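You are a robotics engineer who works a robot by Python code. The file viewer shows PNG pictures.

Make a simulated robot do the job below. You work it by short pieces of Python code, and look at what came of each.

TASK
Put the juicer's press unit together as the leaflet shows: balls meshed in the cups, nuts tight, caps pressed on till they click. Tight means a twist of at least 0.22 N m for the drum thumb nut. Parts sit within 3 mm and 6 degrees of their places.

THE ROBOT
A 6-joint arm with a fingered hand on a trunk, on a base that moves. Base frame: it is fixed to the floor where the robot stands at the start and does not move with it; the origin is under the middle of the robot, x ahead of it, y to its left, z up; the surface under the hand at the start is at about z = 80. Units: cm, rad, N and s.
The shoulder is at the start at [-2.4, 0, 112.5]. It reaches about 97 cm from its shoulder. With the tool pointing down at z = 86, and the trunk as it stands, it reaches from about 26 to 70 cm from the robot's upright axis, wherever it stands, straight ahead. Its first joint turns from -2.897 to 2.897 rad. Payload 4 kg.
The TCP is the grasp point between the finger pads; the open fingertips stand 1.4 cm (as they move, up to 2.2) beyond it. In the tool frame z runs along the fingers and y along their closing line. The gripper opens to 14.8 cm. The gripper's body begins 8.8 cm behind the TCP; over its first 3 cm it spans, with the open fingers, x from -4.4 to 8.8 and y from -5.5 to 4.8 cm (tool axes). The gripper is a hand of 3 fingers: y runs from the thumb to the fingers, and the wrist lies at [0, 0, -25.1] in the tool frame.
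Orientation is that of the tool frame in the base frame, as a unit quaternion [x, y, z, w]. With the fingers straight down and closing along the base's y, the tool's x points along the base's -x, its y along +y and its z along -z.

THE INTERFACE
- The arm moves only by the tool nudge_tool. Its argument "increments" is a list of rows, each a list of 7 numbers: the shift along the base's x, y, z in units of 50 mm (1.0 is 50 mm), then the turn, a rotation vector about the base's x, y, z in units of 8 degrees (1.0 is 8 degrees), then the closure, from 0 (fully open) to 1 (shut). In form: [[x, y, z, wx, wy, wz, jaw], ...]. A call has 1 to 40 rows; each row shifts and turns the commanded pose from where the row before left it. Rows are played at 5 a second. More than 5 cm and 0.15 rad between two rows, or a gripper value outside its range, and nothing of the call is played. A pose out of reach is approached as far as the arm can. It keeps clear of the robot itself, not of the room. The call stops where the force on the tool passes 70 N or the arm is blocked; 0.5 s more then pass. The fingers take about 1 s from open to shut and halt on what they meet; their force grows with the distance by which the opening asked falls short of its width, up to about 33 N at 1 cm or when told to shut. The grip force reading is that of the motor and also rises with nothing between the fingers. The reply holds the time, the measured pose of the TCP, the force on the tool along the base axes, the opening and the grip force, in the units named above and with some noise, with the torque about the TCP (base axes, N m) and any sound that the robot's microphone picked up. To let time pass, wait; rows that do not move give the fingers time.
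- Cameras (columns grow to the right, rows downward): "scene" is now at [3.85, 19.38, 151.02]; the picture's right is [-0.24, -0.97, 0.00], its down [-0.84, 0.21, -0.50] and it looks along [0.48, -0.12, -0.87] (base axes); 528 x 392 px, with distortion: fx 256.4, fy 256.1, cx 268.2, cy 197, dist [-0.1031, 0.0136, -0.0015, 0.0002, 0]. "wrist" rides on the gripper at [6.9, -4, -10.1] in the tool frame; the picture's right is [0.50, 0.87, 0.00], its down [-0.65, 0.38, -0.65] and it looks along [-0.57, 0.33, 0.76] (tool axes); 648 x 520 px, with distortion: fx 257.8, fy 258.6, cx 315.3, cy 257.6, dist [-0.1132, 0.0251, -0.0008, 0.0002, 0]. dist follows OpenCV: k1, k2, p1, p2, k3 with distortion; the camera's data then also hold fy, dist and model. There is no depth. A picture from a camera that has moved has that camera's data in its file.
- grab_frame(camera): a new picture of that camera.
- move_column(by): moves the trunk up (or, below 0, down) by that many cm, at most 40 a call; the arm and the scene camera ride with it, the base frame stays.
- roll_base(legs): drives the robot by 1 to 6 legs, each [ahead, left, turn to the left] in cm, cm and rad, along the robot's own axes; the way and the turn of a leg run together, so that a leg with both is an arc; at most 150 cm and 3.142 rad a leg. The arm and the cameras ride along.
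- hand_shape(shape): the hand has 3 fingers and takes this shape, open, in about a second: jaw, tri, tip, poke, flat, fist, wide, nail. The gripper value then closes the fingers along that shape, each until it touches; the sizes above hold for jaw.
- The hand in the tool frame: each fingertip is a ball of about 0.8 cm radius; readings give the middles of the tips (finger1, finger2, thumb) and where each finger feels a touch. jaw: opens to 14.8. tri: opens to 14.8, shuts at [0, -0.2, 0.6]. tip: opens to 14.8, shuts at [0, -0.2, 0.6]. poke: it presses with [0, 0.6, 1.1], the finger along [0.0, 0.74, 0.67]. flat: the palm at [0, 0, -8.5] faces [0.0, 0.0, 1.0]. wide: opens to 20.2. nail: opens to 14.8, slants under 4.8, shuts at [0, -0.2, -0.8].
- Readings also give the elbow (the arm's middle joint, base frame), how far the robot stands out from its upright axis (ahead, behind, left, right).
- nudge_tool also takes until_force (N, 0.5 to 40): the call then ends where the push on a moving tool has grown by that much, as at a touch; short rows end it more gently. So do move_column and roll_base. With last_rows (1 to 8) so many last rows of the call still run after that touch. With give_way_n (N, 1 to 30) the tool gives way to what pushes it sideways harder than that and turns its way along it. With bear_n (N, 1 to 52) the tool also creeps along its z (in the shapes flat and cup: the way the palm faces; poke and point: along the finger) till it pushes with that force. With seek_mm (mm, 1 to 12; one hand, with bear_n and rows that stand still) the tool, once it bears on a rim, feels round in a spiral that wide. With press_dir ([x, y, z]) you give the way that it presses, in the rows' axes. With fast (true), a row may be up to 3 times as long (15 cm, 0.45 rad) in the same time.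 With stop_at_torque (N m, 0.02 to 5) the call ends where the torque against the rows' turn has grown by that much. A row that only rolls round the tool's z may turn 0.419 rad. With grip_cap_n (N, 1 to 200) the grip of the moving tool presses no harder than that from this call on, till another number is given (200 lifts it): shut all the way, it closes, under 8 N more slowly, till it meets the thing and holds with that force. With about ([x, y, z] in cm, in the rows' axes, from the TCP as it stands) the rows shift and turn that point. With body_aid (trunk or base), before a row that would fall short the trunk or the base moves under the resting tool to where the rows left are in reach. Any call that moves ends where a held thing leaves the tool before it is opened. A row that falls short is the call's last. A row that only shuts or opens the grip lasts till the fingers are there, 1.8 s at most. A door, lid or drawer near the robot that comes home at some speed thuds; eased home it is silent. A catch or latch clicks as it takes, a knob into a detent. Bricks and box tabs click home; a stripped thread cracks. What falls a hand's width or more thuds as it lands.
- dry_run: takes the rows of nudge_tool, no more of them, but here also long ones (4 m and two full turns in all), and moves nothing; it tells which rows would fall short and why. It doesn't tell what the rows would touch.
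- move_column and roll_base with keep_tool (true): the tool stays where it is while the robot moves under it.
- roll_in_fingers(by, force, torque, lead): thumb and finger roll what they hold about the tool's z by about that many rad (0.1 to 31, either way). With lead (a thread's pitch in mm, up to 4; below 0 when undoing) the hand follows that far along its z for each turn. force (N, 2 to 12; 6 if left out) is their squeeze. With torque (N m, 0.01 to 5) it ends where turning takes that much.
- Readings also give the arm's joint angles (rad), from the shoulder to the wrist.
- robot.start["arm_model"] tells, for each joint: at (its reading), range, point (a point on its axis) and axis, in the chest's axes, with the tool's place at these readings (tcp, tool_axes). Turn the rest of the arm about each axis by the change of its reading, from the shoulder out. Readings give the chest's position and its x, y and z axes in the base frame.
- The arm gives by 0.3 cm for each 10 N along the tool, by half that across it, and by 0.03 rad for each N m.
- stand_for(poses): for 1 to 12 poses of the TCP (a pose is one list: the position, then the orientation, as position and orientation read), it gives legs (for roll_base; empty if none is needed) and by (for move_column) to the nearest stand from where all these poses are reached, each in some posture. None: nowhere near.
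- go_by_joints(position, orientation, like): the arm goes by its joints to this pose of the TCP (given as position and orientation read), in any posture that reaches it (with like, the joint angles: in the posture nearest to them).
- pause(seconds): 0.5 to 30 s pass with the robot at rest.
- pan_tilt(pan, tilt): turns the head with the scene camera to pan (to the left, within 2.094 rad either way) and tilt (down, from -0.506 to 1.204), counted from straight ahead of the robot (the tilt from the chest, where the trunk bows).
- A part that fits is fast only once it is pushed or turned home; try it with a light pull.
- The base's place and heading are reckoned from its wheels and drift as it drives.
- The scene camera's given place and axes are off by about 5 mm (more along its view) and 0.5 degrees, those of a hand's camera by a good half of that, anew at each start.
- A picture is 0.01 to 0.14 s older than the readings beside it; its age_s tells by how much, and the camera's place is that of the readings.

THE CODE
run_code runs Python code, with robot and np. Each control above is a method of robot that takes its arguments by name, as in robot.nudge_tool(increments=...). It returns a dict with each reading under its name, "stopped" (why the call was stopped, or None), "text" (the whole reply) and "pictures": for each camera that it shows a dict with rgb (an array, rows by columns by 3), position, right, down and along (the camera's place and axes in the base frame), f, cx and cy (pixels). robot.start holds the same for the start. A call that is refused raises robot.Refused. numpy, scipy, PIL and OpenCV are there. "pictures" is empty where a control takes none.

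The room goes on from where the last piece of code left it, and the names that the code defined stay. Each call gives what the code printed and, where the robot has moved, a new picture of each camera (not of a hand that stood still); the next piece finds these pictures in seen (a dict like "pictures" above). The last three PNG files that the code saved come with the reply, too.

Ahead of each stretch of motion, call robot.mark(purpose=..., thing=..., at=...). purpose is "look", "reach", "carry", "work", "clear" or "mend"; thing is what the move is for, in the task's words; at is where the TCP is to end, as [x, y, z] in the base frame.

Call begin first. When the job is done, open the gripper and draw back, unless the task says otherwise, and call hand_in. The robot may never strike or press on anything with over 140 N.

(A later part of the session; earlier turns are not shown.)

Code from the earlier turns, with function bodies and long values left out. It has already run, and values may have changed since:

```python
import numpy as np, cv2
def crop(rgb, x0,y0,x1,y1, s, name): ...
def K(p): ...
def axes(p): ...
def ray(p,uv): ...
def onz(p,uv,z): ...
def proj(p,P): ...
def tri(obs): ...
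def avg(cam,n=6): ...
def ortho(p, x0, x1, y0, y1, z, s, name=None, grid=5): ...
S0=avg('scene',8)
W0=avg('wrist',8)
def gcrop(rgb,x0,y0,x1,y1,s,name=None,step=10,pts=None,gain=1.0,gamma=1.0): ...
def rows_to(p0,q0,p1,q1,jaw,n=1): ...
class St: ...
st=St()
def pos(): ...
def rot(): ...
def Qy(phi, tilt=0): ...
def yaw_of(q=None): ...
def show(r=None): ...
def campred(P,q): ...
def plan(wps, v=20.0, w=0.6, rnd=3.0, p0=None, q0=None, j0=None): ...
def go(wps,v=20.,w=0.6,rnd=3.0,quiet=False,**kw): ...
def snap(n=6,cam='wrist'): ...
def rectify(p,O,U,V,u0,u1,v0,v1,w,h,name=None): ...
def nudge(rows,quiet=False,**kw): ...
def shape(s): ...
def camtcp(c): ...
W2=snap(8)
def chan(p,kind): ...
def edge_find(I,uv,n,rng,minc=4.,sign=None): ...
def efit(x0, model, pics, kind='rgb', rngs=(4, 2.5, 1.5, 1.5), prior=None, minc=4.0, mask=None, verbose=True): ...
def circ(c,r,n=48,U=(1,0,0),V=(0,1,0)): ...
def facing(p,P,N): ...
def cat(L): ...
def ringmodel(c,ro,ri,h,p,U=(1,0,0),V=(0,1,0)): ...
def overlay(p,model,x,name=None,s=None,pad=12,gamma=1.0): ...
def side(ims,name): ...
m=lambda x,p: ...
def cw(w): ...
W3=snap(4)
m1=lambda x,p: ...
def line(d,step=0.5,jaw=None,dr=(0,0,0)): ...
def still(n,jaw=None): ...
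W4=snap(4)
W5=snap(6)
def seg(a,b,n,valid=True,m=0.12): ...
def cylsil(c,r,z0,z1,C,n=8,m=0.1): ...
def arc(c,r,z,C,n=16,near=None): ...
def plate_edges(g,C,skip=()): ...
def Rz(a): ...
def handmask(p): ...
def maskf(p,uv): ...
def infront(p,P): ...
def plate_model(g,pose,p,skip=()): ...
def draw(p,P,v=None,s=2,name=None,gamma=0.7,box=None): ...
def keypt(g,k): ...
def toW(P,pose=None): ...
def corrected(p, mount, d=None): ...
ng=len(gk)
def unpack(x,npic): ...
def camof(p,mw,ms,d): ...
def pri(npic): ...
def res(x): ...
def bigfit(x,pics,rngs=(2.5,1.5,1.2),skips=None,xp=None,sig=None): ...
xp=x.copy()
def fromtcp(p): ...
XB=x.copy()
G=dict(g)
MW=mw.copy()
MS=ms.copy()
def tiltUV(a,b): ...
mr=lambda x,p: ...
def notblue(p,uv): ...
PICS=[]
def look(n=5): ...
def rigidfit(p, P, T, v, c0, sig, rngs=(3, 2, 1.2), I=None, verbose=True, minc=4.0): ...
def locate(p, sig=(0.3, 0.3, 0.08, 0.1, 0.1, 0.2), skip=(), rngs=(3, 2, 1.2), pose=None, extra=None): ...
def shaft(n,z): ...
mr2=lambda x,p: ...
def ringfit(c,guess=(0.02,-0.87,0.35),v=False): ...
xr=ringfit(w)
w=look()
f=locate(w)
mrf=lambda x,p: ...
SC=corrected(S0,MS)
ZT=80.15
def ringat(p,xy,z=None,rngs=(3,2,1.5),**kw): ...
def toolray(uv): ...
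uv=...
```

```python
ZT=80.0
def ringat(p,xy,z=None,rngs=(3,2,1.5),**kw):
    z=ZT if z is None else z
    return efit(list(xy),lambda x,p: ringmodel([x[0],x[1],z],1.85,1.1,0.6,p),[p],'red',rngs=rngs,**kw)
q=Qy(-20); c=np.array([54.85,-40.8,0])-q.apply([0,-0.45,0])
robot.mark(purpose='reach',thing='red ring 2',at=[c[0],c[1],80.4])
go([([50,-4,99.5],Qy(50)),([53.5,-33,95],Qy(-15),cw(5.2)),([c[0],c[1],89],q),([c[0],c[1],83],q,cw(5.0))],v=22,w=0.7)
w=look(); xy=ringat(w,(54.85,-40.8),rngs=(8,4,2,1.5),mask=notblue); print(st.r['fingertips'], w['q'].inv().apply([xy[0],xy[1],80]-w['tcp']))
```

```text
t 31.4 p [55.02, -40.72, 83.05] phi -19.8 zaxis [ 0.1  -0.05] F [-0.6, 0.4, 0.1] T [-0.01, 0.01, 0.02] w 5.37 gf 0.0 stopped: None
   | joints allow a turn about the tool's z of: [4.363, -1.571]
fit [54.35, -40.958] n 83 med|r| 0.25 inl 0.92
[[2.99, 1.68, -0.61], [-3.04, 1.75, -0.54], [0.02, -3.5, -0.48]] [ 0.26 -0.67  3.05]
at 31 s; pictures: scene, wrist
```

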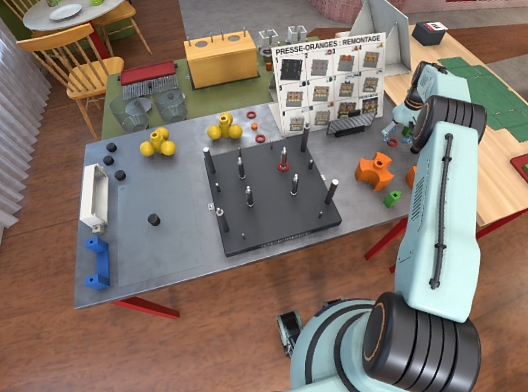

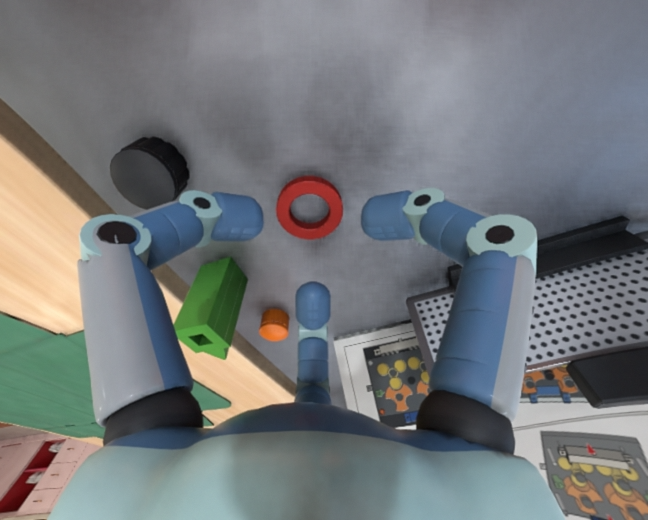

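```python
Wr2=w
def pick_ring(xy,w):
    d=np.r_[xy[:2],0]-w['q'].apply([0,-0.5,0])-w['tcp']; h=w['tcp'][2]-80.35
    nudge(line([d[0],d[1],-(h-1.0)],0.6)+line([0,0,-1.4],0.35),until_force=3.5,quiet=True)
    nudge(still(5,1.0),grip_cap_n=5,bear_n=3); print(st.r['fingertips'])
pick_ring(xy,w)
if 3.4<st.r['grip_width']<4.3:
    q=Qy(-15); c=toW(shaft('FR',0))-q.apply([0.03,-0.85,0])
    robot.mark(purpose='carry',thing='red ring 2',at=[c[0],c[1],84.5])
    p0=pos()
    nudge(line([0,0,1.6],0.8)+plan([([53.8,-39.5,93],None),([45,-6,97.5],q),([c[0],c[1],96],q),([c[0],c[1],93.8],q)],p0=p0+[0,0,1.6],v=20))
    w=look(); f=locate(w); xr=ringfit(w,v=True); print('shaft-ring',f(shaft('FR',91))-xr[:3])
```

```text
t 33.5 p [54.98, -40.39, 80.5] phi -19.8 zaxis [ 0.1  -0.05] F [0.9, -0.1, 0.7] T [-0.01, 0.01, -0.01] w 5.36 gf 0.1 stopped: stopped in row 7: the force on the tool changed by as much as was asked; the commanded pose now lies on the row's line, as far along as the tool got
   | touch: [-, [-2.7, 1.64, 0.37], -]
   | joints allow a turn about the tool's z of: [4.363, -1.571]
   | stopped in row 7: the force on the tool changed by as much as was asked; the commanded pose now lies on the row's line, as far along as the tool got
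t 36.4 p [54.97, -40.39, 80.2] phi -19.8 zaxis [ 0.1  -0.05] F [-0.3, 0.3, 4.3] T [0.03, 0.01, -0.05] w 3.83 gf 5.0 stopped: None
   | mean force: [0.07, -0.14, 2.9]
   | touch: [[1.37, 0.69, -0.6], [-1.31, 0.47, -0.58], [0.01, -2.47, -0.7]]
   | joints allow a turn about the tool's z of: [4.363, -1.571]
[[1.8, 0.99, -0.91], [-1.69, 1.02, -0.91], [-0.01, -3.12, -0.78]]
t 40.6 p [41.82, 2.88, 93.53] phi -15.4 zaxis [-0.02  0.26] F [0.7, 0.3, 0.1] T [-0.01, 0.04, -0.02] w 3.73 gf 3.9 stopped: None
   | touch: [[1.43, 0.59, -0.28], [-1.37, 0.48, -0.1], [-0.13, -2.5, -0.62]]
   | joints allow a turn about the tool's z of: [3.665, -2.269]
rigid [-0.3  -0.21 -0.05  0.18  0.    0.02] sd [0.01 0.01 0.01 0.04 0.04 0.02] n 297 med 0.24 inl 0.86
fit [41.054, 2.267, 93.309, -0.708, 4.647] n 58 med|r| 0.12 inl 0.97
  ring in tool [ 0.1  -0.98  0.22]
shaft-ring [-0.14 -0.28 -2.36]
at 41 s; pictures: scene, wrist, b.png
```

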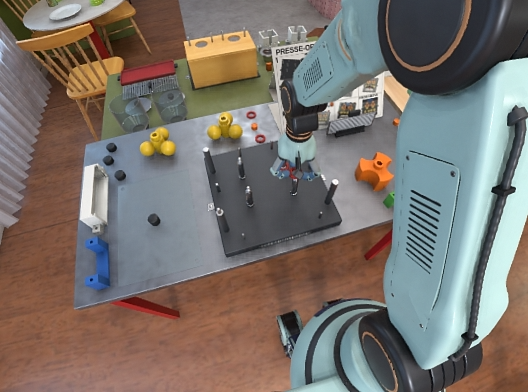

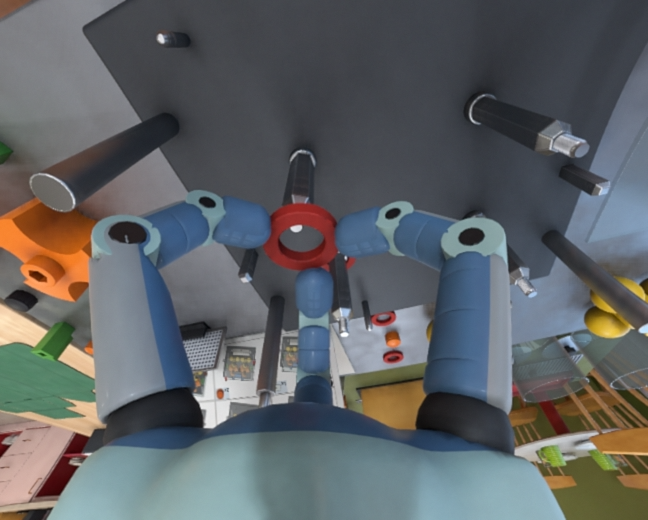

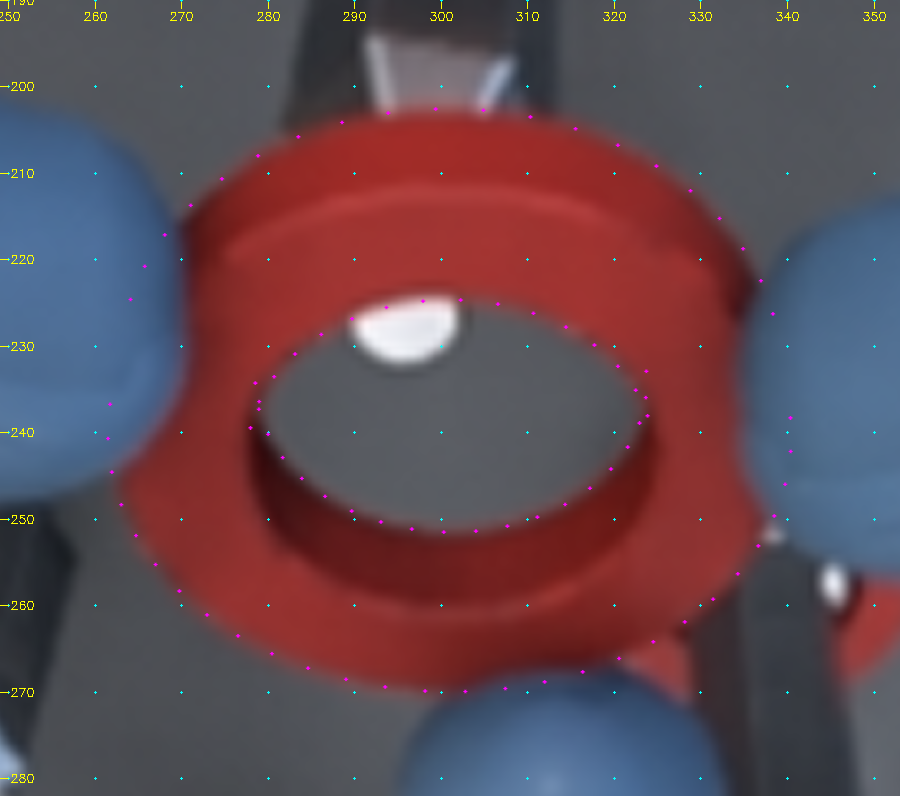

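```python
Wf=w
def put_ring(d,zend=84.45):
    p0=pos()
    r=nudge(line([d[0],d[1],-0.5],0.3)+line([0,0,zend-(p0[2]-0.5)],0.6),until_force=6)
    return r
d=f(shaft('FR',88))-xr[:3]
r=put_ring(d)
w=look(); gcrop(w['rgb'],220,160,420,330,5,'a.png')
```

```text
t 45.0 p [41.7, 2.4, 84.59] phi -15.4 zaxis [-0.02  0.26] F [0.0, 1.3, -0.2] T [-0.01, -0.03, -0.02] w 3.82 gf 5.4 stopped: None
   | touch: [[1.56, 0.51, -0.21], [-1.31, 0.64, -0.22], [-0.03, -2.53, -0.64]]
   | joints allow a turn about the tool's z of: [3.665, -2.269]
at 45 s; pictures: scene, wrist, a.png
```

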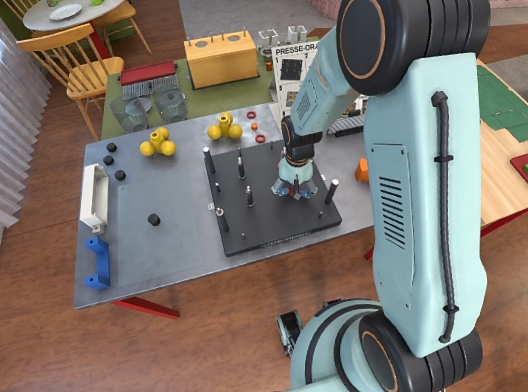

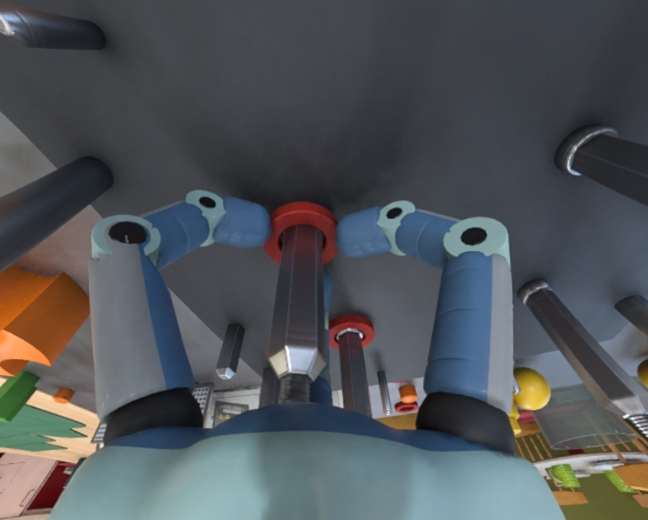

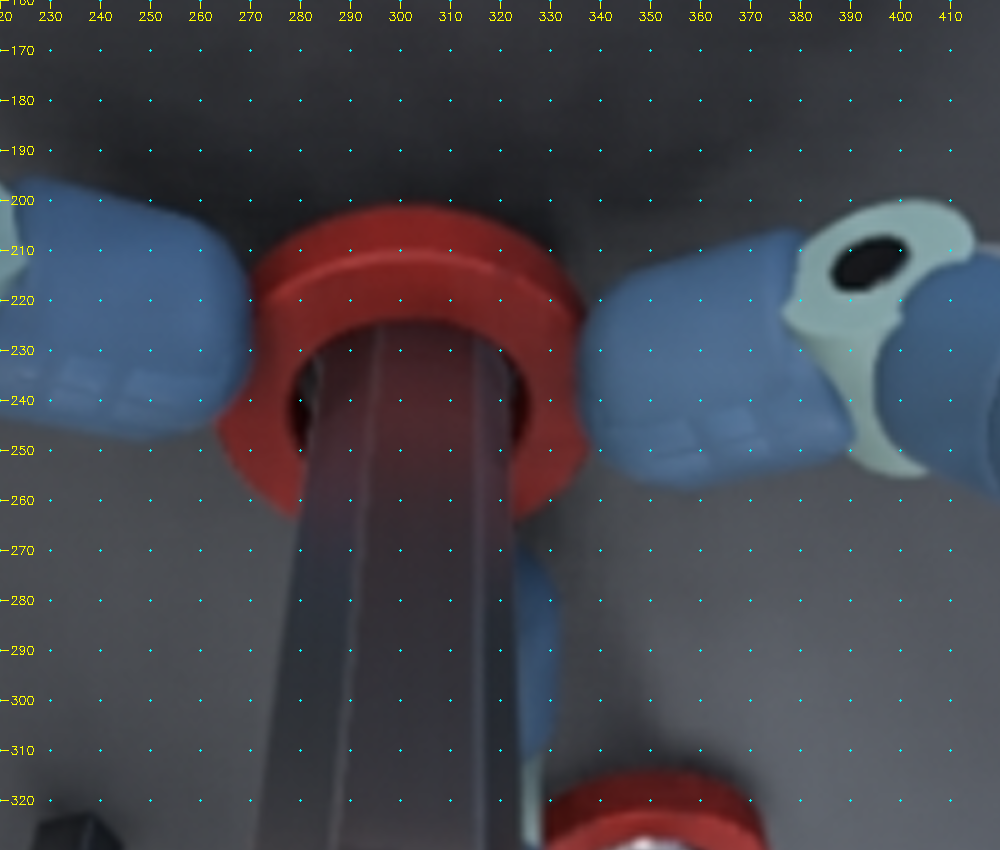

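```python
robot.mark(purpose='clear',thing='red ring 2',at=[41.7,2.4,97])
p0=pos()
nudge(still(2,cw(5.6))+plan([(p0+[0,0,12.5],None,cw(5.6))],v=18,j0=cw(5.6)))
w=look(); f=locate(w); Wg=w
uv=proj(w,f(shaft('FR',83.5))); gcrop(w['rgb'],uv[0]-45,uv[1]-40,uv[0]+45,uv[1]+50,8,'a.png',pts=proj(w,circ(f(shaft('FR',G['zp']+0.6)),1.85)[0]),gamma=0.7)
def reach(P,q):
    return robot.dry_run(increments=rows_to(pos(),rot(),P,q,0.6))['text'].startswith('every')
for z in (80.2,88,95):
    for az in (0,50,-55):
        lo,hi=60,78
        for i in range(6):
            m_=(lo+hi)/2
            if reach([m_*np.cos(np.radians(az)),m_*np.sin(np.radians(az)),z],Qy(az)): lo=m_
            else: hi=m_
        print(z,az,round(lo,1),end='; ')
    lo,hi=15,35
    for i in range(6):
        m_=(lo+hi)/2
        if reach([m_,0,z],Qy(0)): hi=m_
        else: lo=m_
    print('min',hi)
```

```text
t 48.1 p [41.65, 2.43, 97.02] phi -15.4 zaxis [0.09 0.21] F [-1.3, -1.2, -0.6] T [0.01, -0.03, 0.0] w 5.8 gf 0.1 stopped: None
   | joints allow a turn about the tool's z of: [3.665, -2.269]
rigid [-0.3  -0.15 -0.1   0.01  0.02 -0.01] sd [0.01 0.01 0.01 0.05 0.05 0.03] n 328 med 0.22 inl 0.85
80.2 0 69.8; 80.2 50 70.7; 80.2 -55 71.0; min 24.6875
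88 0 70.1; 88 50 71.0; 88 -55 71.2; min 25.3125
95 0 69.8; 95 50 70.7; 95 -55 70.7; min 24.375
at 48 s; pictures: scene, wrist, a.png
```

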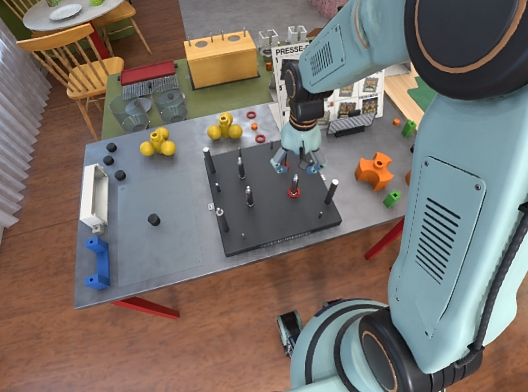

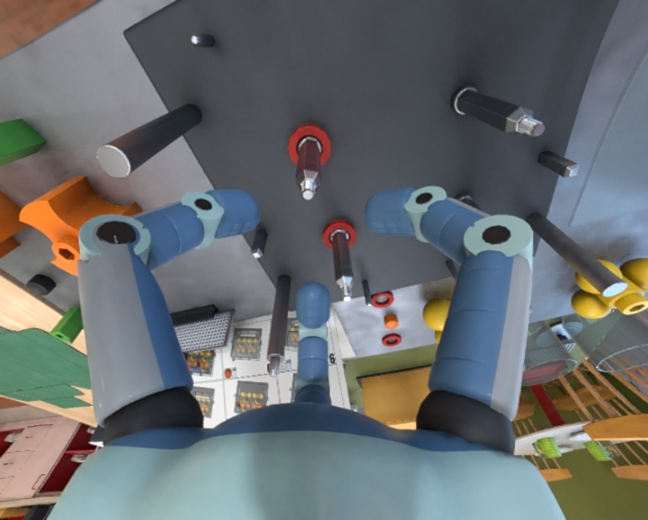

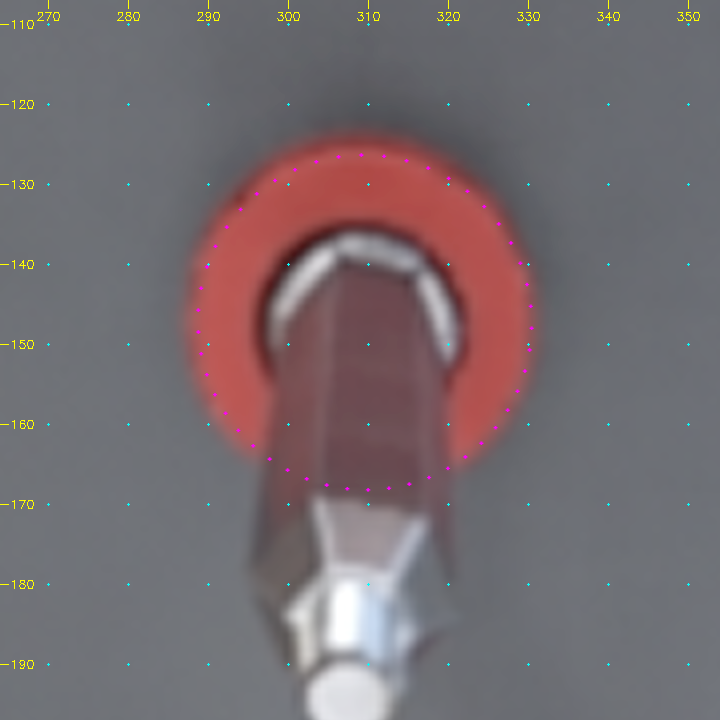

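```python
print([(i,p['tcp'].tolist(),round(yaw_of(p['q']))) for i,p in enumerate(PICS)])
extra=[fromtcp(PICS[i]) for i in (0,1,3)]+[fromtcp(Wf),fromtcp(Wg)]
pics=[S0]+[fromtcp(p) for p in (W0,W2,W5,W3,W4)]+extra
x=np.r_[XB,np.zeros(6*len(extra))]
x[ng+15+6*9:ng+15+6*9+3]=[.3,.21,.05]; x[ng+15+6*10:ng+15+6*10+3]=[.3,.15,.1]; x[ng+15+6*6:ng+15+6*6+3]=[.14,.03,0]; x[ng+15+6*7:ng+15+6*7+3]=[.18,0,.07]; x[ng+15+6*8:ng+15+6*8+3]=[.15,-.07,0]
xp2=np.r_[xp,np.zeros(6*len(extra))]
x=bigfit(x,pics,rngs=(2,1.5,1.2),xp=xp2)
g,pl,mw,ms,d=unpack(x,len(pics)); print({k:round(float(v),2) for k,v in g.items()},pl,mw,ms,d,sep='\n'); print(bigfit.sd[ng:ng+15])
```

```text
[(0, [51.07, 3.47, 91.88], 60), (1, [50.74, 3.53, 88.83], 60), (2, [50.97, 3.49, 84.57], 60), (3, [50.8, 3.5, 97.02], 60), (4, [55.02, -40.72, 83.05], -20), (5, [41.82, 2.88, 93.53], -15), (6, [41.7, 2.4, 84.59], -15), (7, [41.65, 2.43, 97.02], -15)]
[(545, 0.19), (419, 0.22), (239, 0.25), (341, 0.19), (63, 0.18), (58, 0.15), (306, 0.19), (269, 0.19), (360, 0.18), (319, 0.21), (326, 0.18)]
{'xs': 5.1, 'ys': 6.79, 'zp': 83.19, 'zc': 83.83, 'rc': 1.0, 'Rh': 0.9, 'zh': 90.81, 'Rt': 0.52, 'zt': 91.3, 'rs': 0.4, 'zs': 92.73, 'rst': 0.3, 'xpr': 9.9, 'xpf': -11.09, 'yp': 15.49, 'rp': 0.88, 'zpo': 94.33, 'rpst': 0.49, 'zpst': 96.0, 'xq': 2.19, 'yq': 14.99, 'aq': 0.47, 'aqt': 0.32, 'zq': 87.14, 'xpf2': -15.1, 'ypf2': 11.31, 'zpf2': 86.14, 'xpr2': 13.72, 'ypr2': 5.5, 'zpr2': 86.87, 'rpin': 0.38, 'x0': -17.89, 'x1': 16.68, 'yw': 17.36, 'zb': 80.05}
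[45.68  9.27  2.87]
[ 0.22 -0.08 -0.08 -0.06 -0.06  0.13]
[ 0.52  0.27  0.27 -0.01  0.21 -0.09]
[[-0.01 -0.01 -0.01  0.01 -0.    0.  ]
 [-0.05 -0.04 -0.02 -0.01  0.04  0.01]
 [ 0.03  0.03 -0.07 -0.06  0.01 -0.02]
 [-0.12 -0.02  0.04 -0.01  0.06  0.  ]
 [-0.04 -0.01 -0.05  0.02  0.02 -0.  ]
 [-0.02  0.03  0.02 -0.   -0.01 -0.02]
 [ 0.04  0.03 -0.04  0.02  0.02  0.02]
 [ 0.07  0.02  0.05  0.02 -0.02 -0.  ]
 [ 0.04 -0.07 -0.02  0.05 -0.05 -0.01]
 [ 0.02  0.06  0.02 -0.09  0.01  0.01]
 [ 0.02 -0.02  0.07  0.03 -0.01  0.02]]
[0.05 0.05 0.12 0.06 0.12 0.14 0.03 0.08 0.09 0.21 0.22 0.21 0.16 0.16 0.15]
at 48 s; pictures: none, as the robot has not moved
```

```python
XB=x.copy(); BPICS=pics; G=dict(g); PL=pl.copy(); PL0=pl.copy(); MW=mw.copy(); MS=ms.copy()
SC=corrected(S0,MS); W0c=corrected(fromtcp(W0),MW)
def O2N(P):
    P=np.asarray(P,float); return toW((P-[PL0[0],PL0[1],0])@Rz(np.radians(PL0[2])))
def N2O(P):
    P=np.asarray(P,float); return toW((P-[PL[0],PL[1],0])@Rz(np.radians(PL[2])),PL0)
r3=ringat(SC,(68,6.6)); r4=ringat(SC,(81,7.3)); ringat(SC,(54.7,-40.6)); ringat(corrected(fromtcp(Wr2),MW),(54.35,-40.96))
for p in (Wg,Wf): 
    c=corrected(fromtcp(p),MW); ringat(c,r3); ringat(c,r4)
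robot.mark(purpose='reach',thing='red ring 3',at=[r3[0],r3[1],80.4])
st.r=robot.roll_base(legs=[[12.3,10,0]]); show(); print(st.r['robot x, y, heading'],st.r['stands out'])
def reloc(p,big=True,**kw):
    # update the plate's pose in the present base frame
    global PL
    f=locate(p,sig=(1.5,1.5,.1,.1,.1,1.5) if big else (.3,.3,.08,.1,.1,.2),rngs=(10,7,4,2,1.2) if big else (3,2,1.2),**kw)
    o=f([0,0,88.]); PL=np.array([o[0],o[1],locate.th]); print('PL',PL,'dz %.2f'%(o[2]-88)); return f
w=look(); f=reloc(w); draw(w,locate.P,locate.v,2,'a.png')
```

```text
fit [67.789, 6.66] n 84 med|r| 0.09 inl 0.93
fit [80.863, 7.385] n 72 med|r| 0.09 inl 1.00
fit [54.644, -40.637] n 83 med|r| 0.10 inl 0.96
fit [54.379, -40.771] n 83 med|r| 0.27 inl 0.92
fit [67.554, 6.567] n 73 med|r| 0.30 inl 0.71
fit [80.677, 7.315] n 83 med|r| 0.38 inl 0.69
fit [67.598, 6.568] n 66 med|r| 0.18 inl 0.79
fit [80.717, 7.291] n 75 med|r| 0.25 inl 0.68
t 50.0 p [53.8, 12.61, 96.9] phi -15.4 zaxis [-0.02  0.26] F [-1.2, -0.6, 0.2] T [0.0, 0.01, -0.03] w 5.8 gf 0.2 stopped: None
[12.1, 10.49, -0.005] [49.6, 27.8, 34.7, 26.0]
rigid [ 0.09  0.17 -0.11  0.06 -0.02  0.13] sd [0.01 0.01 0.01 0.05 0.06 0.03] n 204 med 0.21 inl 0.91
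PL [45.79  9.43  3.  ] dz -0.12
at 50 s; pictures: scene, wrist, a.png
```

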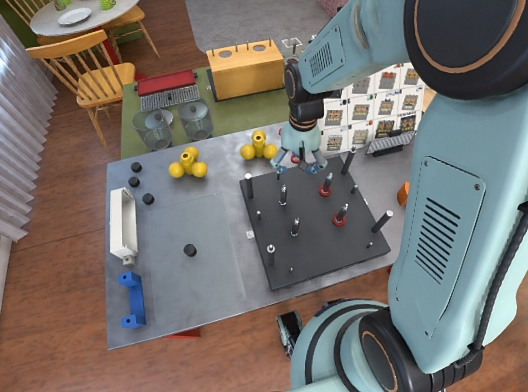

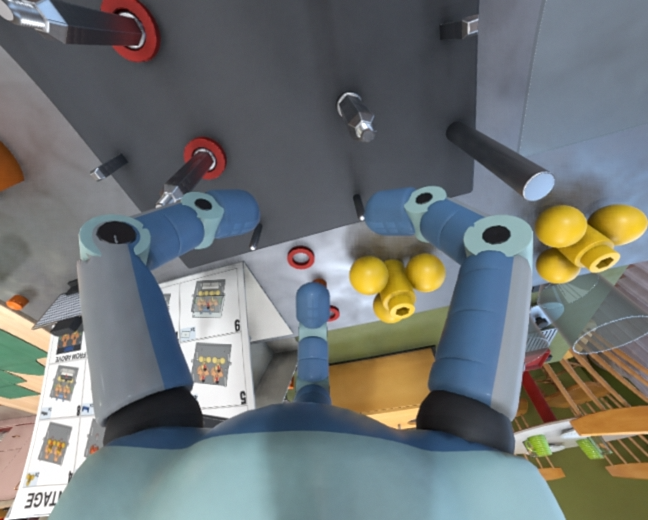

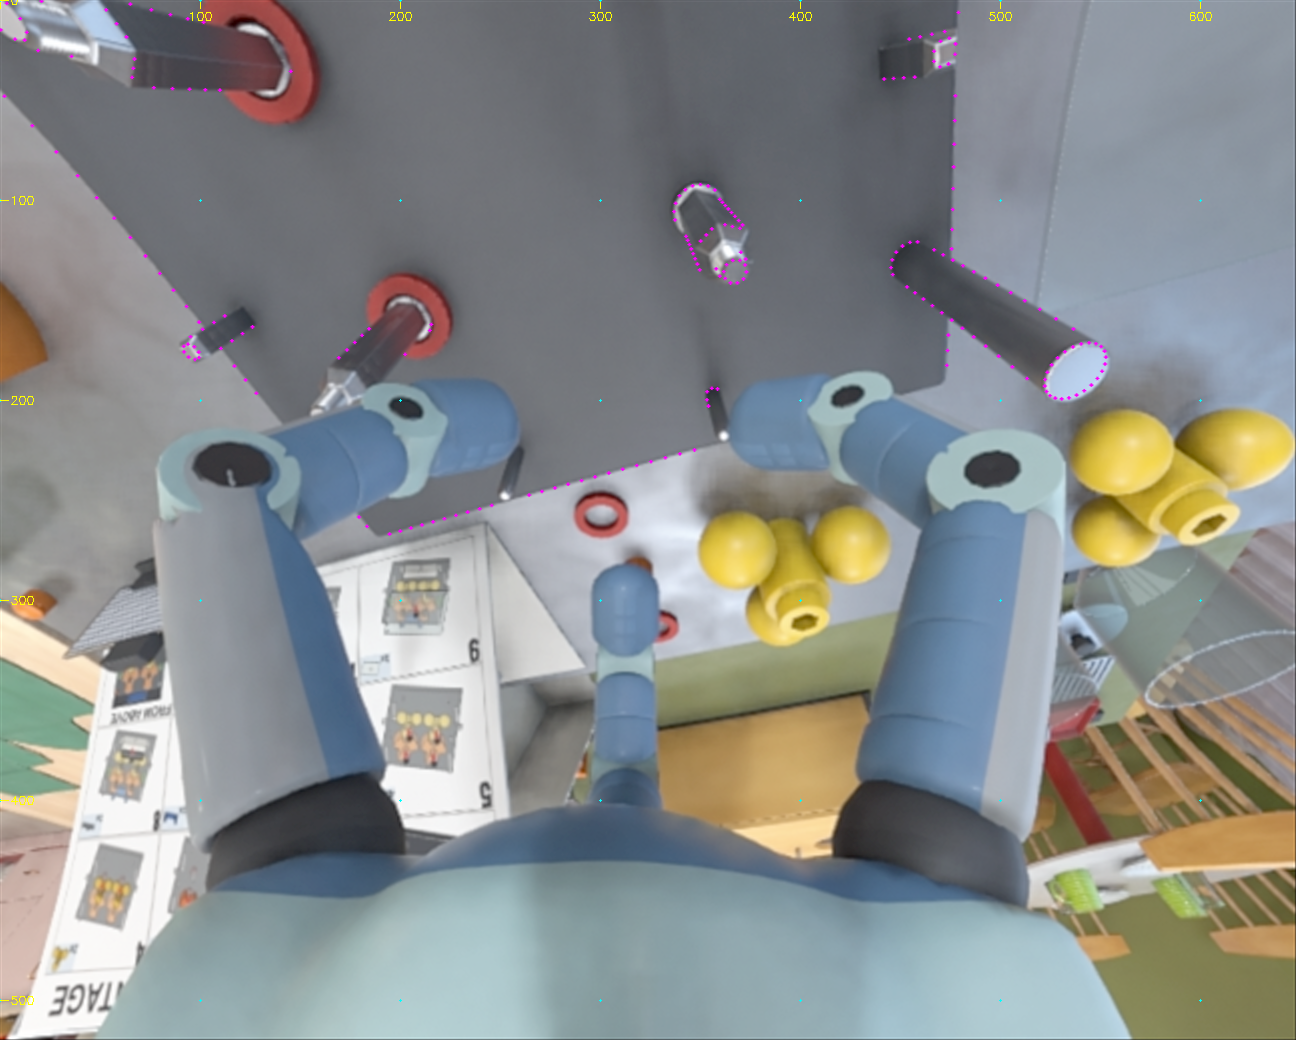

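```python
Wb1=w; Sb1=corrected(avg('scene',6),MS)
r3=ringat(w,O2N([67.6,6.57,80])[:2]); 
robot.mark(purpose='reach',thing='red ring 3',at=[r3[0],r3[1],81.4])
shape('tip')
q=Qy(3); c=np.r_[r3,0]-q.apply([0,-0.2,0])
go([([64,8,96],q,cw(6.5)),([c[0],c[1],91],q,cw(5.3)),([c[0],c[1],84],q,cw(5.2))],v=18)
w=look(); xy=ringat(w,r3,rngs=(8,4,2,1.5),mask=notblue); print(st.r['fingertips'], w['q'].inv().apply([xy[0],xy[1],80]-w['tcp']))
```

```text
fit [67.656, 6.887] n 74 med|r| 0.19 inl 0.64
t 50.9 p [53.78, 12.61, 96.91] phi -15.4 zaxis [-0.02  0.26] F [0.0, 0.2, -0.4] T [0.01, 0.04, 0.04] w 14.05 gf 0.0 stopped: None
t 53.5 p [67.79, 6.94, 84.08] phi 3.2 zaxis [-0.22  0.05] F [0.0, -0.2, 1.2] T [-0.01, -0.05, 0.02] w 5.28 gf 0.1 stopped: None
   | joints allow a turn about the tool's z of: [4.189, -1.745]
fit [67.792, 6.712] n 84 med|r| 0.32 inl 0.77
[[2.71, 1.57, 0.49], [-2.7, 1.56, 0.46], [0.03, -3.47, 0.54]] [-0.12 -0.2   4.08]
at 53 s; pictures: scene, wrist
```

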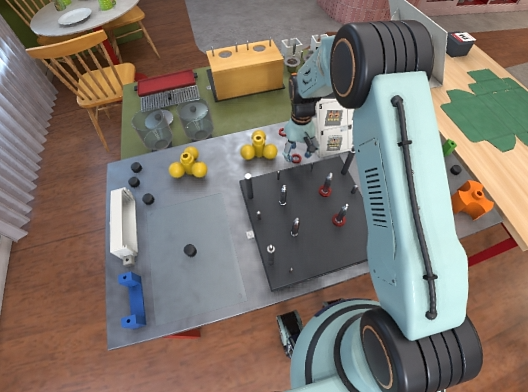

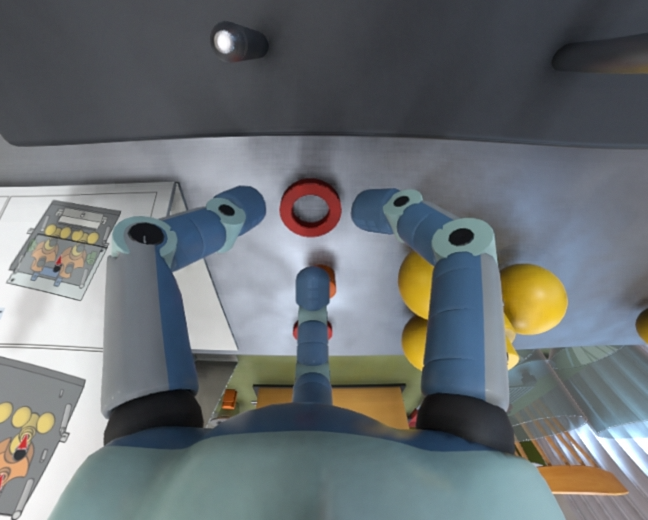

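```python
Wr3=w
d=np.r_[xy[:2],0]-w['q'].apply([0,-0.25,0])-w['tcp']
nudge(line([d[0],d[1],-1.8],0.6)+line([0,0,-1.4],0.35),until_force=3.5)
nudge(still(5,1.0),grip_cap_n=6,bear_n=2); print(st.r['fingertips'])
robot.mark(purpose='carry',thing='red ring 3',at=[40.3,16,84.7])
nudge(line([0,0,2.4],0.8)); print(st.r['fingertips'])
w=look(); xr=ringfit(w,(0,-0.4,1.3),v=True)
```

```text
t 55.6 p [67.68, 6.94, 81.52] phi 3.2 zaxis [-0.2   0.16] F [0.2, -0.3, 0.2] T [0.03, 0.04, 0.0] w 5.49 gf 0.0 stopped: stopped in row 8: the force on the tool changed by as much as was asked; the commanded pose now lies on the row's line, as far along as the tool got
   | touch: [[3.04, 1.78, 1.52], -, -]
   | joints allow a turn about the tool's z of: [4.189, -1.745]
   | stopped in row 8: the force on the tool changed by as much as was asked; the commanded pose now lies on the row's line, as far along as the tool got
t 57.7 p [67.69, 6.94, 81.51] phi 3.2 zaxis [-0.22  0.05] F [-0.2, 0.1, 2.7] T [0.04, 0.05, 0.02] w 3.36 gf 4.6 stopped: None
   | mean force: [0.03, 0.14, 1.58]
   | touch: [[1.71, 0.96, 0.93], [-1.66, 1.04, 0.7], [0.0, -1.85, 0.81]]
   | joints allow a turn about the tool's z of: [4.189, -1.745]
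[[2.12, 1.17, 0.59], [-2.14, 1.28, 0.54], [0.03, -2.27, 0.61]]
t 58.7 p [67.77, 6.81, 83.85] phi 3.2 zaxis [-0.11  0.03] F [0.6, 0.5, -0.5] T [0.02, -0.02, 0.03] w 3.36 gf 4.1 stopped: None
   | touch: [[1.5, 0.98, 0.65], [-1.77, 0.99, 0.72], [0.09, -1.66, 0.63]]
   | joints allow a turn about the tool's z of: [4.189, -1.745]
[[2.12, 1.17, 0.59], [-2.22, 1.29, 0.63], [0.03, -2.27, 0.61]]
fit [67.853, 6.848, 82.273, 0.233, -1.746] n 41 med|r| 0.15 inl 0.90
  ring in tool [-0.06  0.07  1.58]
at 59 s; pictures: scene, wrist, b.png
```

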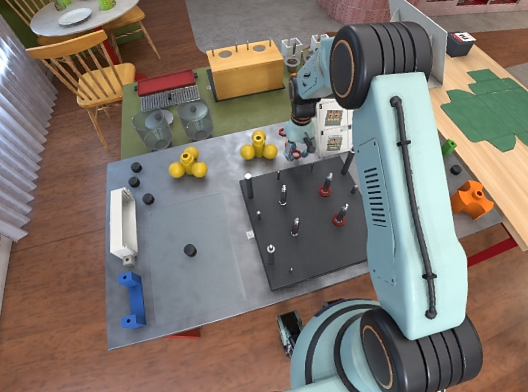

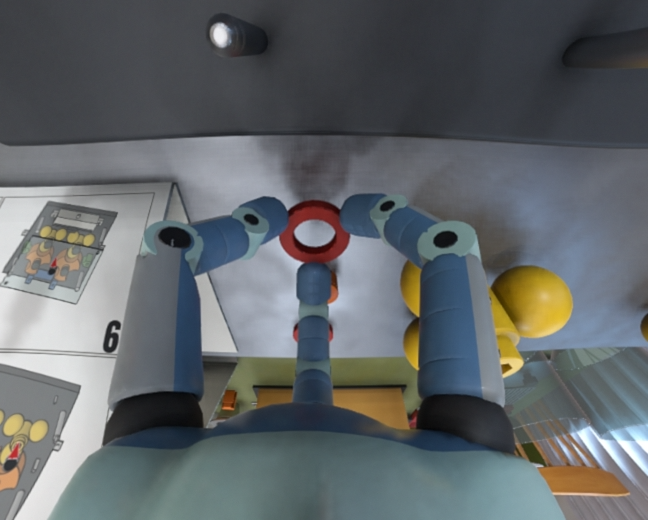

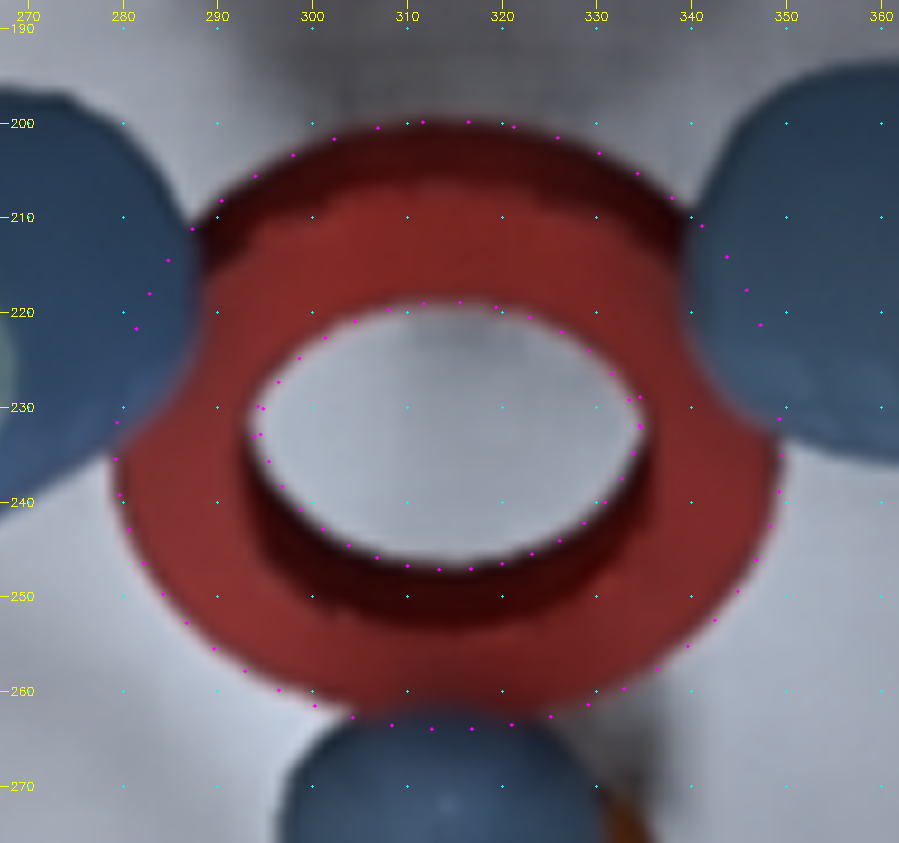

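```python
q=Qy(5); c=toW(shaft('FL',0))-q.apply([-0.06,0.07,0])
go([([66.5,7,94],None),([55,10,98],q),([c[0]+1.5,c[1]-0.5,97],q),([c[0],c[1],95.0],q)],v=18)
w=look(); f=reloc(w,False); xr=ringfit(w,(-0.06,0.07,1.58),v=True); d=f(shaft('FL',88))-xr[:3]; print('shaft-ring',d)
```

```text
t 62.0 p [40.16, 15.95, 95.04] phi 4.7 zaxis [0.25 0.06] F [-1.1, -0.3, 0.4] T [-0.01, 0.01, -0.01] w 3.3 gf 4.3 stopped: None
   | touch: [[1.55, 0.85, 0.71], [-1.68, 0.94, 0.74], [0.07, -1.67, 0.86]]
   | joints allow a turn about the tool's z of: [3.84, -2.094]
rigid [-0.08 -0.09  0.04  0.08 -0.01 -0.11] sd [0.01 0.01 0.01 0.04 0.04 0.03] n 264 med 0.19 inl 0.86
PL [45.69  9.34  2.89] dz 0.04
fit [40.073, 15.952, 93.607, 0.6, 1.02] n 64 med|r| 0.12 inl 0.95
  ring in tool [ 0.08 -0.04  1.43]
shaft-ring [ 0.19 -0.09 -5.56]
at 62 s; pictures: scene, wrist, b.png
```

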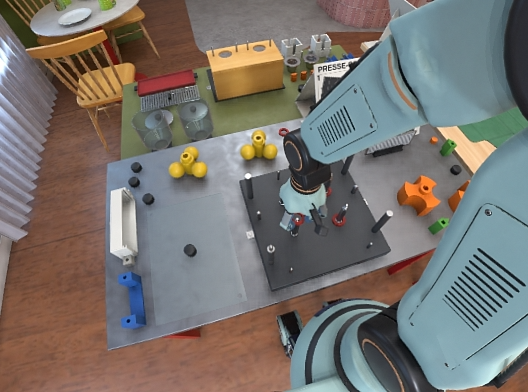

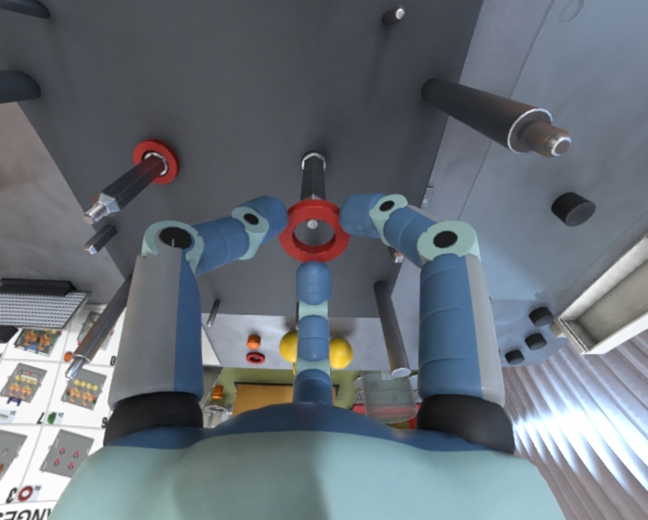

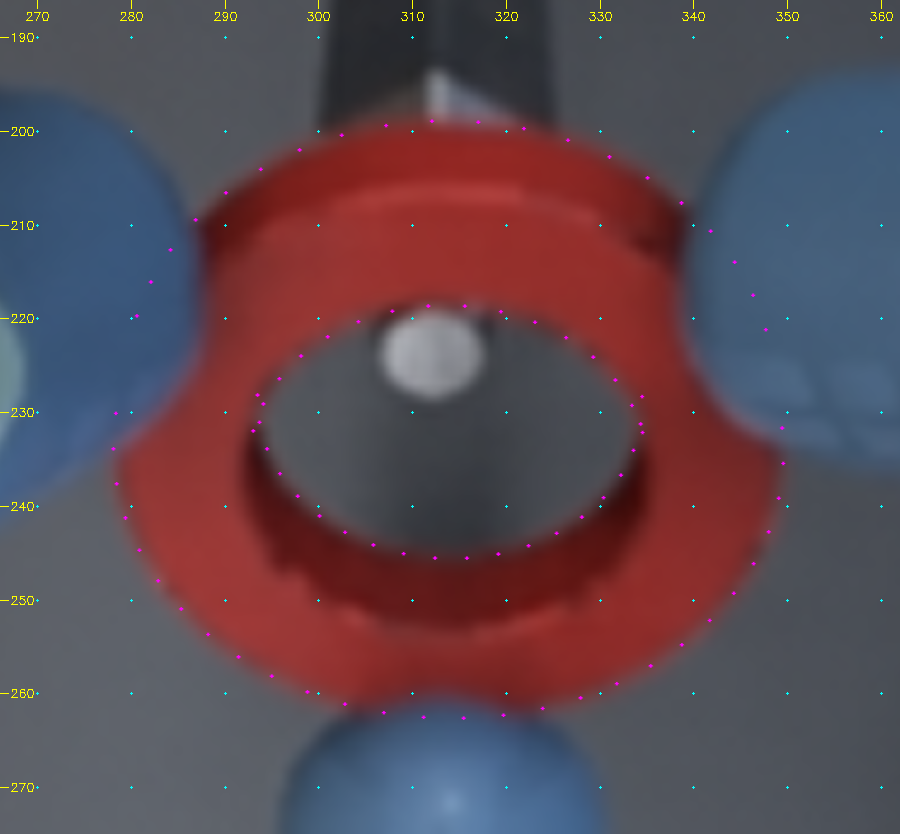

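```python
Wc=w
r=put_ring([0.13,-0.08],84.85)
w=look(); gcrop(w['rgb'],220,160,420,330,5,'a.png')
```

```text
t 64.2 p [40.31, 16.04, 92.18] phi 4.7 zaxis [ 0.11 -0.03] F [-2.1, -1.2, 1.8] T [-0.03, 0.01, 0.03] w 3.13 gf 4.3 stopped: stopped in row 8: the force on the tool changed by as much as was asked; the commanded pose now lies on the row's line, as far along as the tool got
   | touch: [[1.37, 0.84, 0.56], -, [-0.01, -1.63, 0.73]]
   | joints allow a turn about the tool's z of: [3.84, -2.094]
   | stopped in row 8: the force on the tool changed by as much as was asked; the commanded pose now lies on the row's line, as far along as the tool got
at 64 s; pictures: scene, wrist, a.png
```

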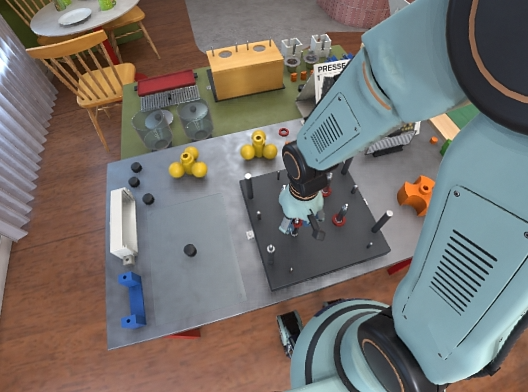

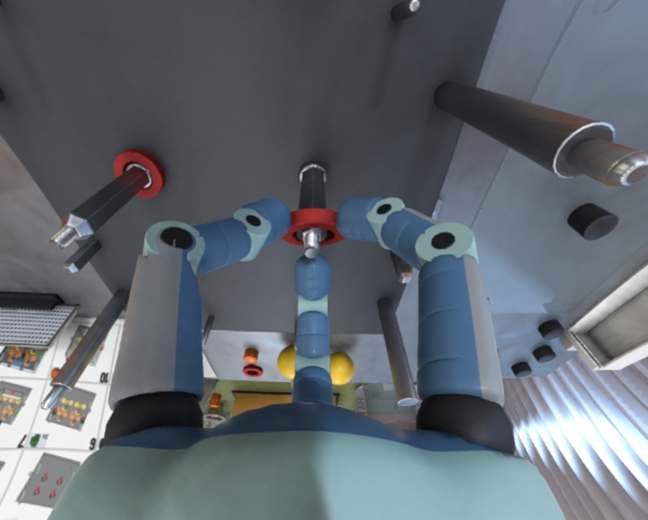

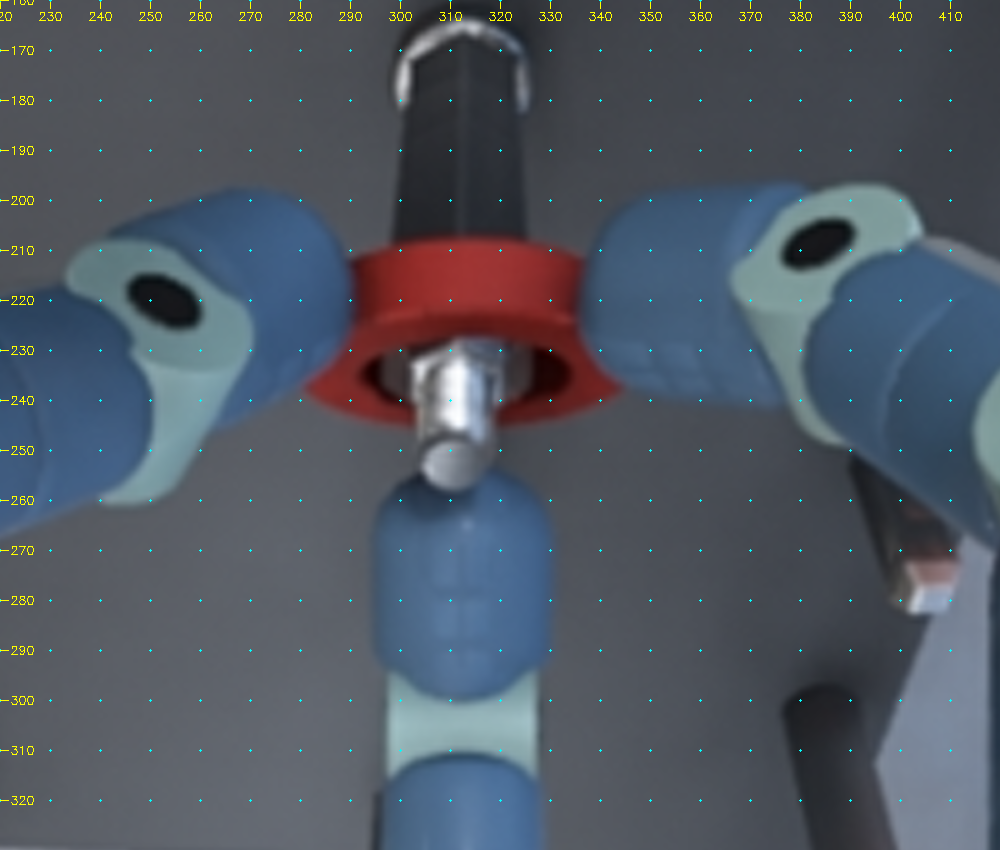

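```python
f=locate(w); print(w['q'].inv().apply(f(shaft('FL',91))-w['tcp']), f(shaft('FL',91))-w['tcp'])
robot.mark(purpose='mend',thing='red ring 3',at=[40.2,15.9,85.2])
nudge(line([-0.12,-0.14,-0.1],0.3)+line([0,0,85.3-pos()[2]],0.5),until_force=6)
w=look(); gcrop(w['rgb'],220,160,420,330,5,'a.png')
```

```text
rigid [ 0.05  0.04 -0.11  0.01  0.   -0.03] sd [0.01 0.01 0.01 0.04 0.04 0.03] n 236 med 0.20 inl 0.86
[-0.06 -0.12  1.29] [-0.   -0.14 -1.29]
t 65.4 p [40.17, 15.86, 92.16] phi 4.7 zaxis [ 0.11 -0.03] F [-4.6, -0.9, 0.8] T [0.03, 0.05, -0.01] w 3.09 gf 5.9 stopped: stopped in row 3: the force on the tool changed by as much as was asked; the commanded pose now lies on the row's line, as far along as the tool got
   | touch: [[1.49, 0.81, 0.63], -, [0.06, -1.49, 0.72]]
   | joints allow a turn about the tool's z of: [3.84, -2.094]
   | stopped in row 3: the force on the tool changed by as much as was asked; the commanded pose now lies on the row's line, as far along as the tool got
at 65 s; pictures: scene, wrist, a.png
```

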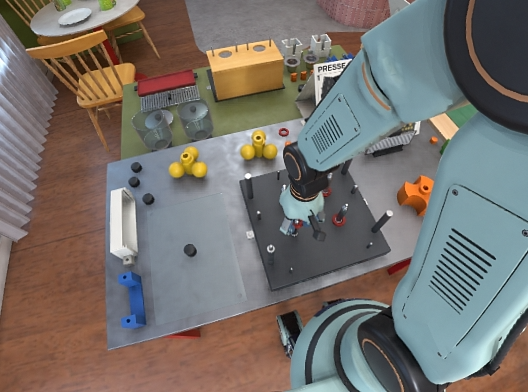

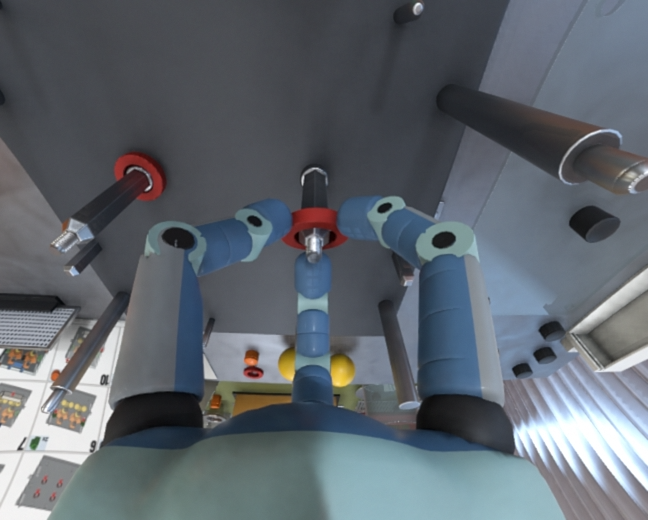

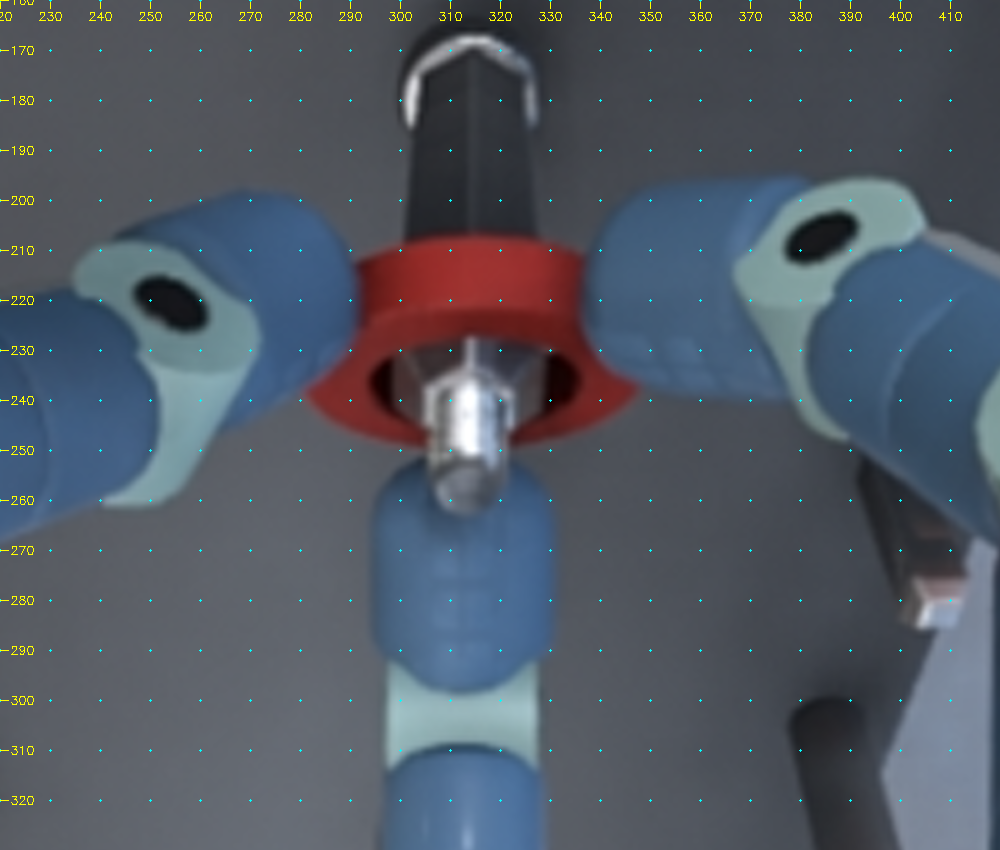

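```python
nudge(still(3,cw(5.2)))
w=look(); gcrop(w['rgb'],240,130,390,290,6,'a.png')
```

```text
t 66.9 p [40.37, 15.93, 92.2] phi 4.7 zaxis [0.25 0.06] F [-0.5, 0.6, -0.2] T [-0.02, -0.01, 0.02] w 5.57 gf 0.1 stopped: None
   | mean force: [-1.03, -0.09, 0.2]
   | joints allow a turn about the tool's z of: [3.84, -2.094]
at 67 s; pictures: scene, wrist, a.png
```

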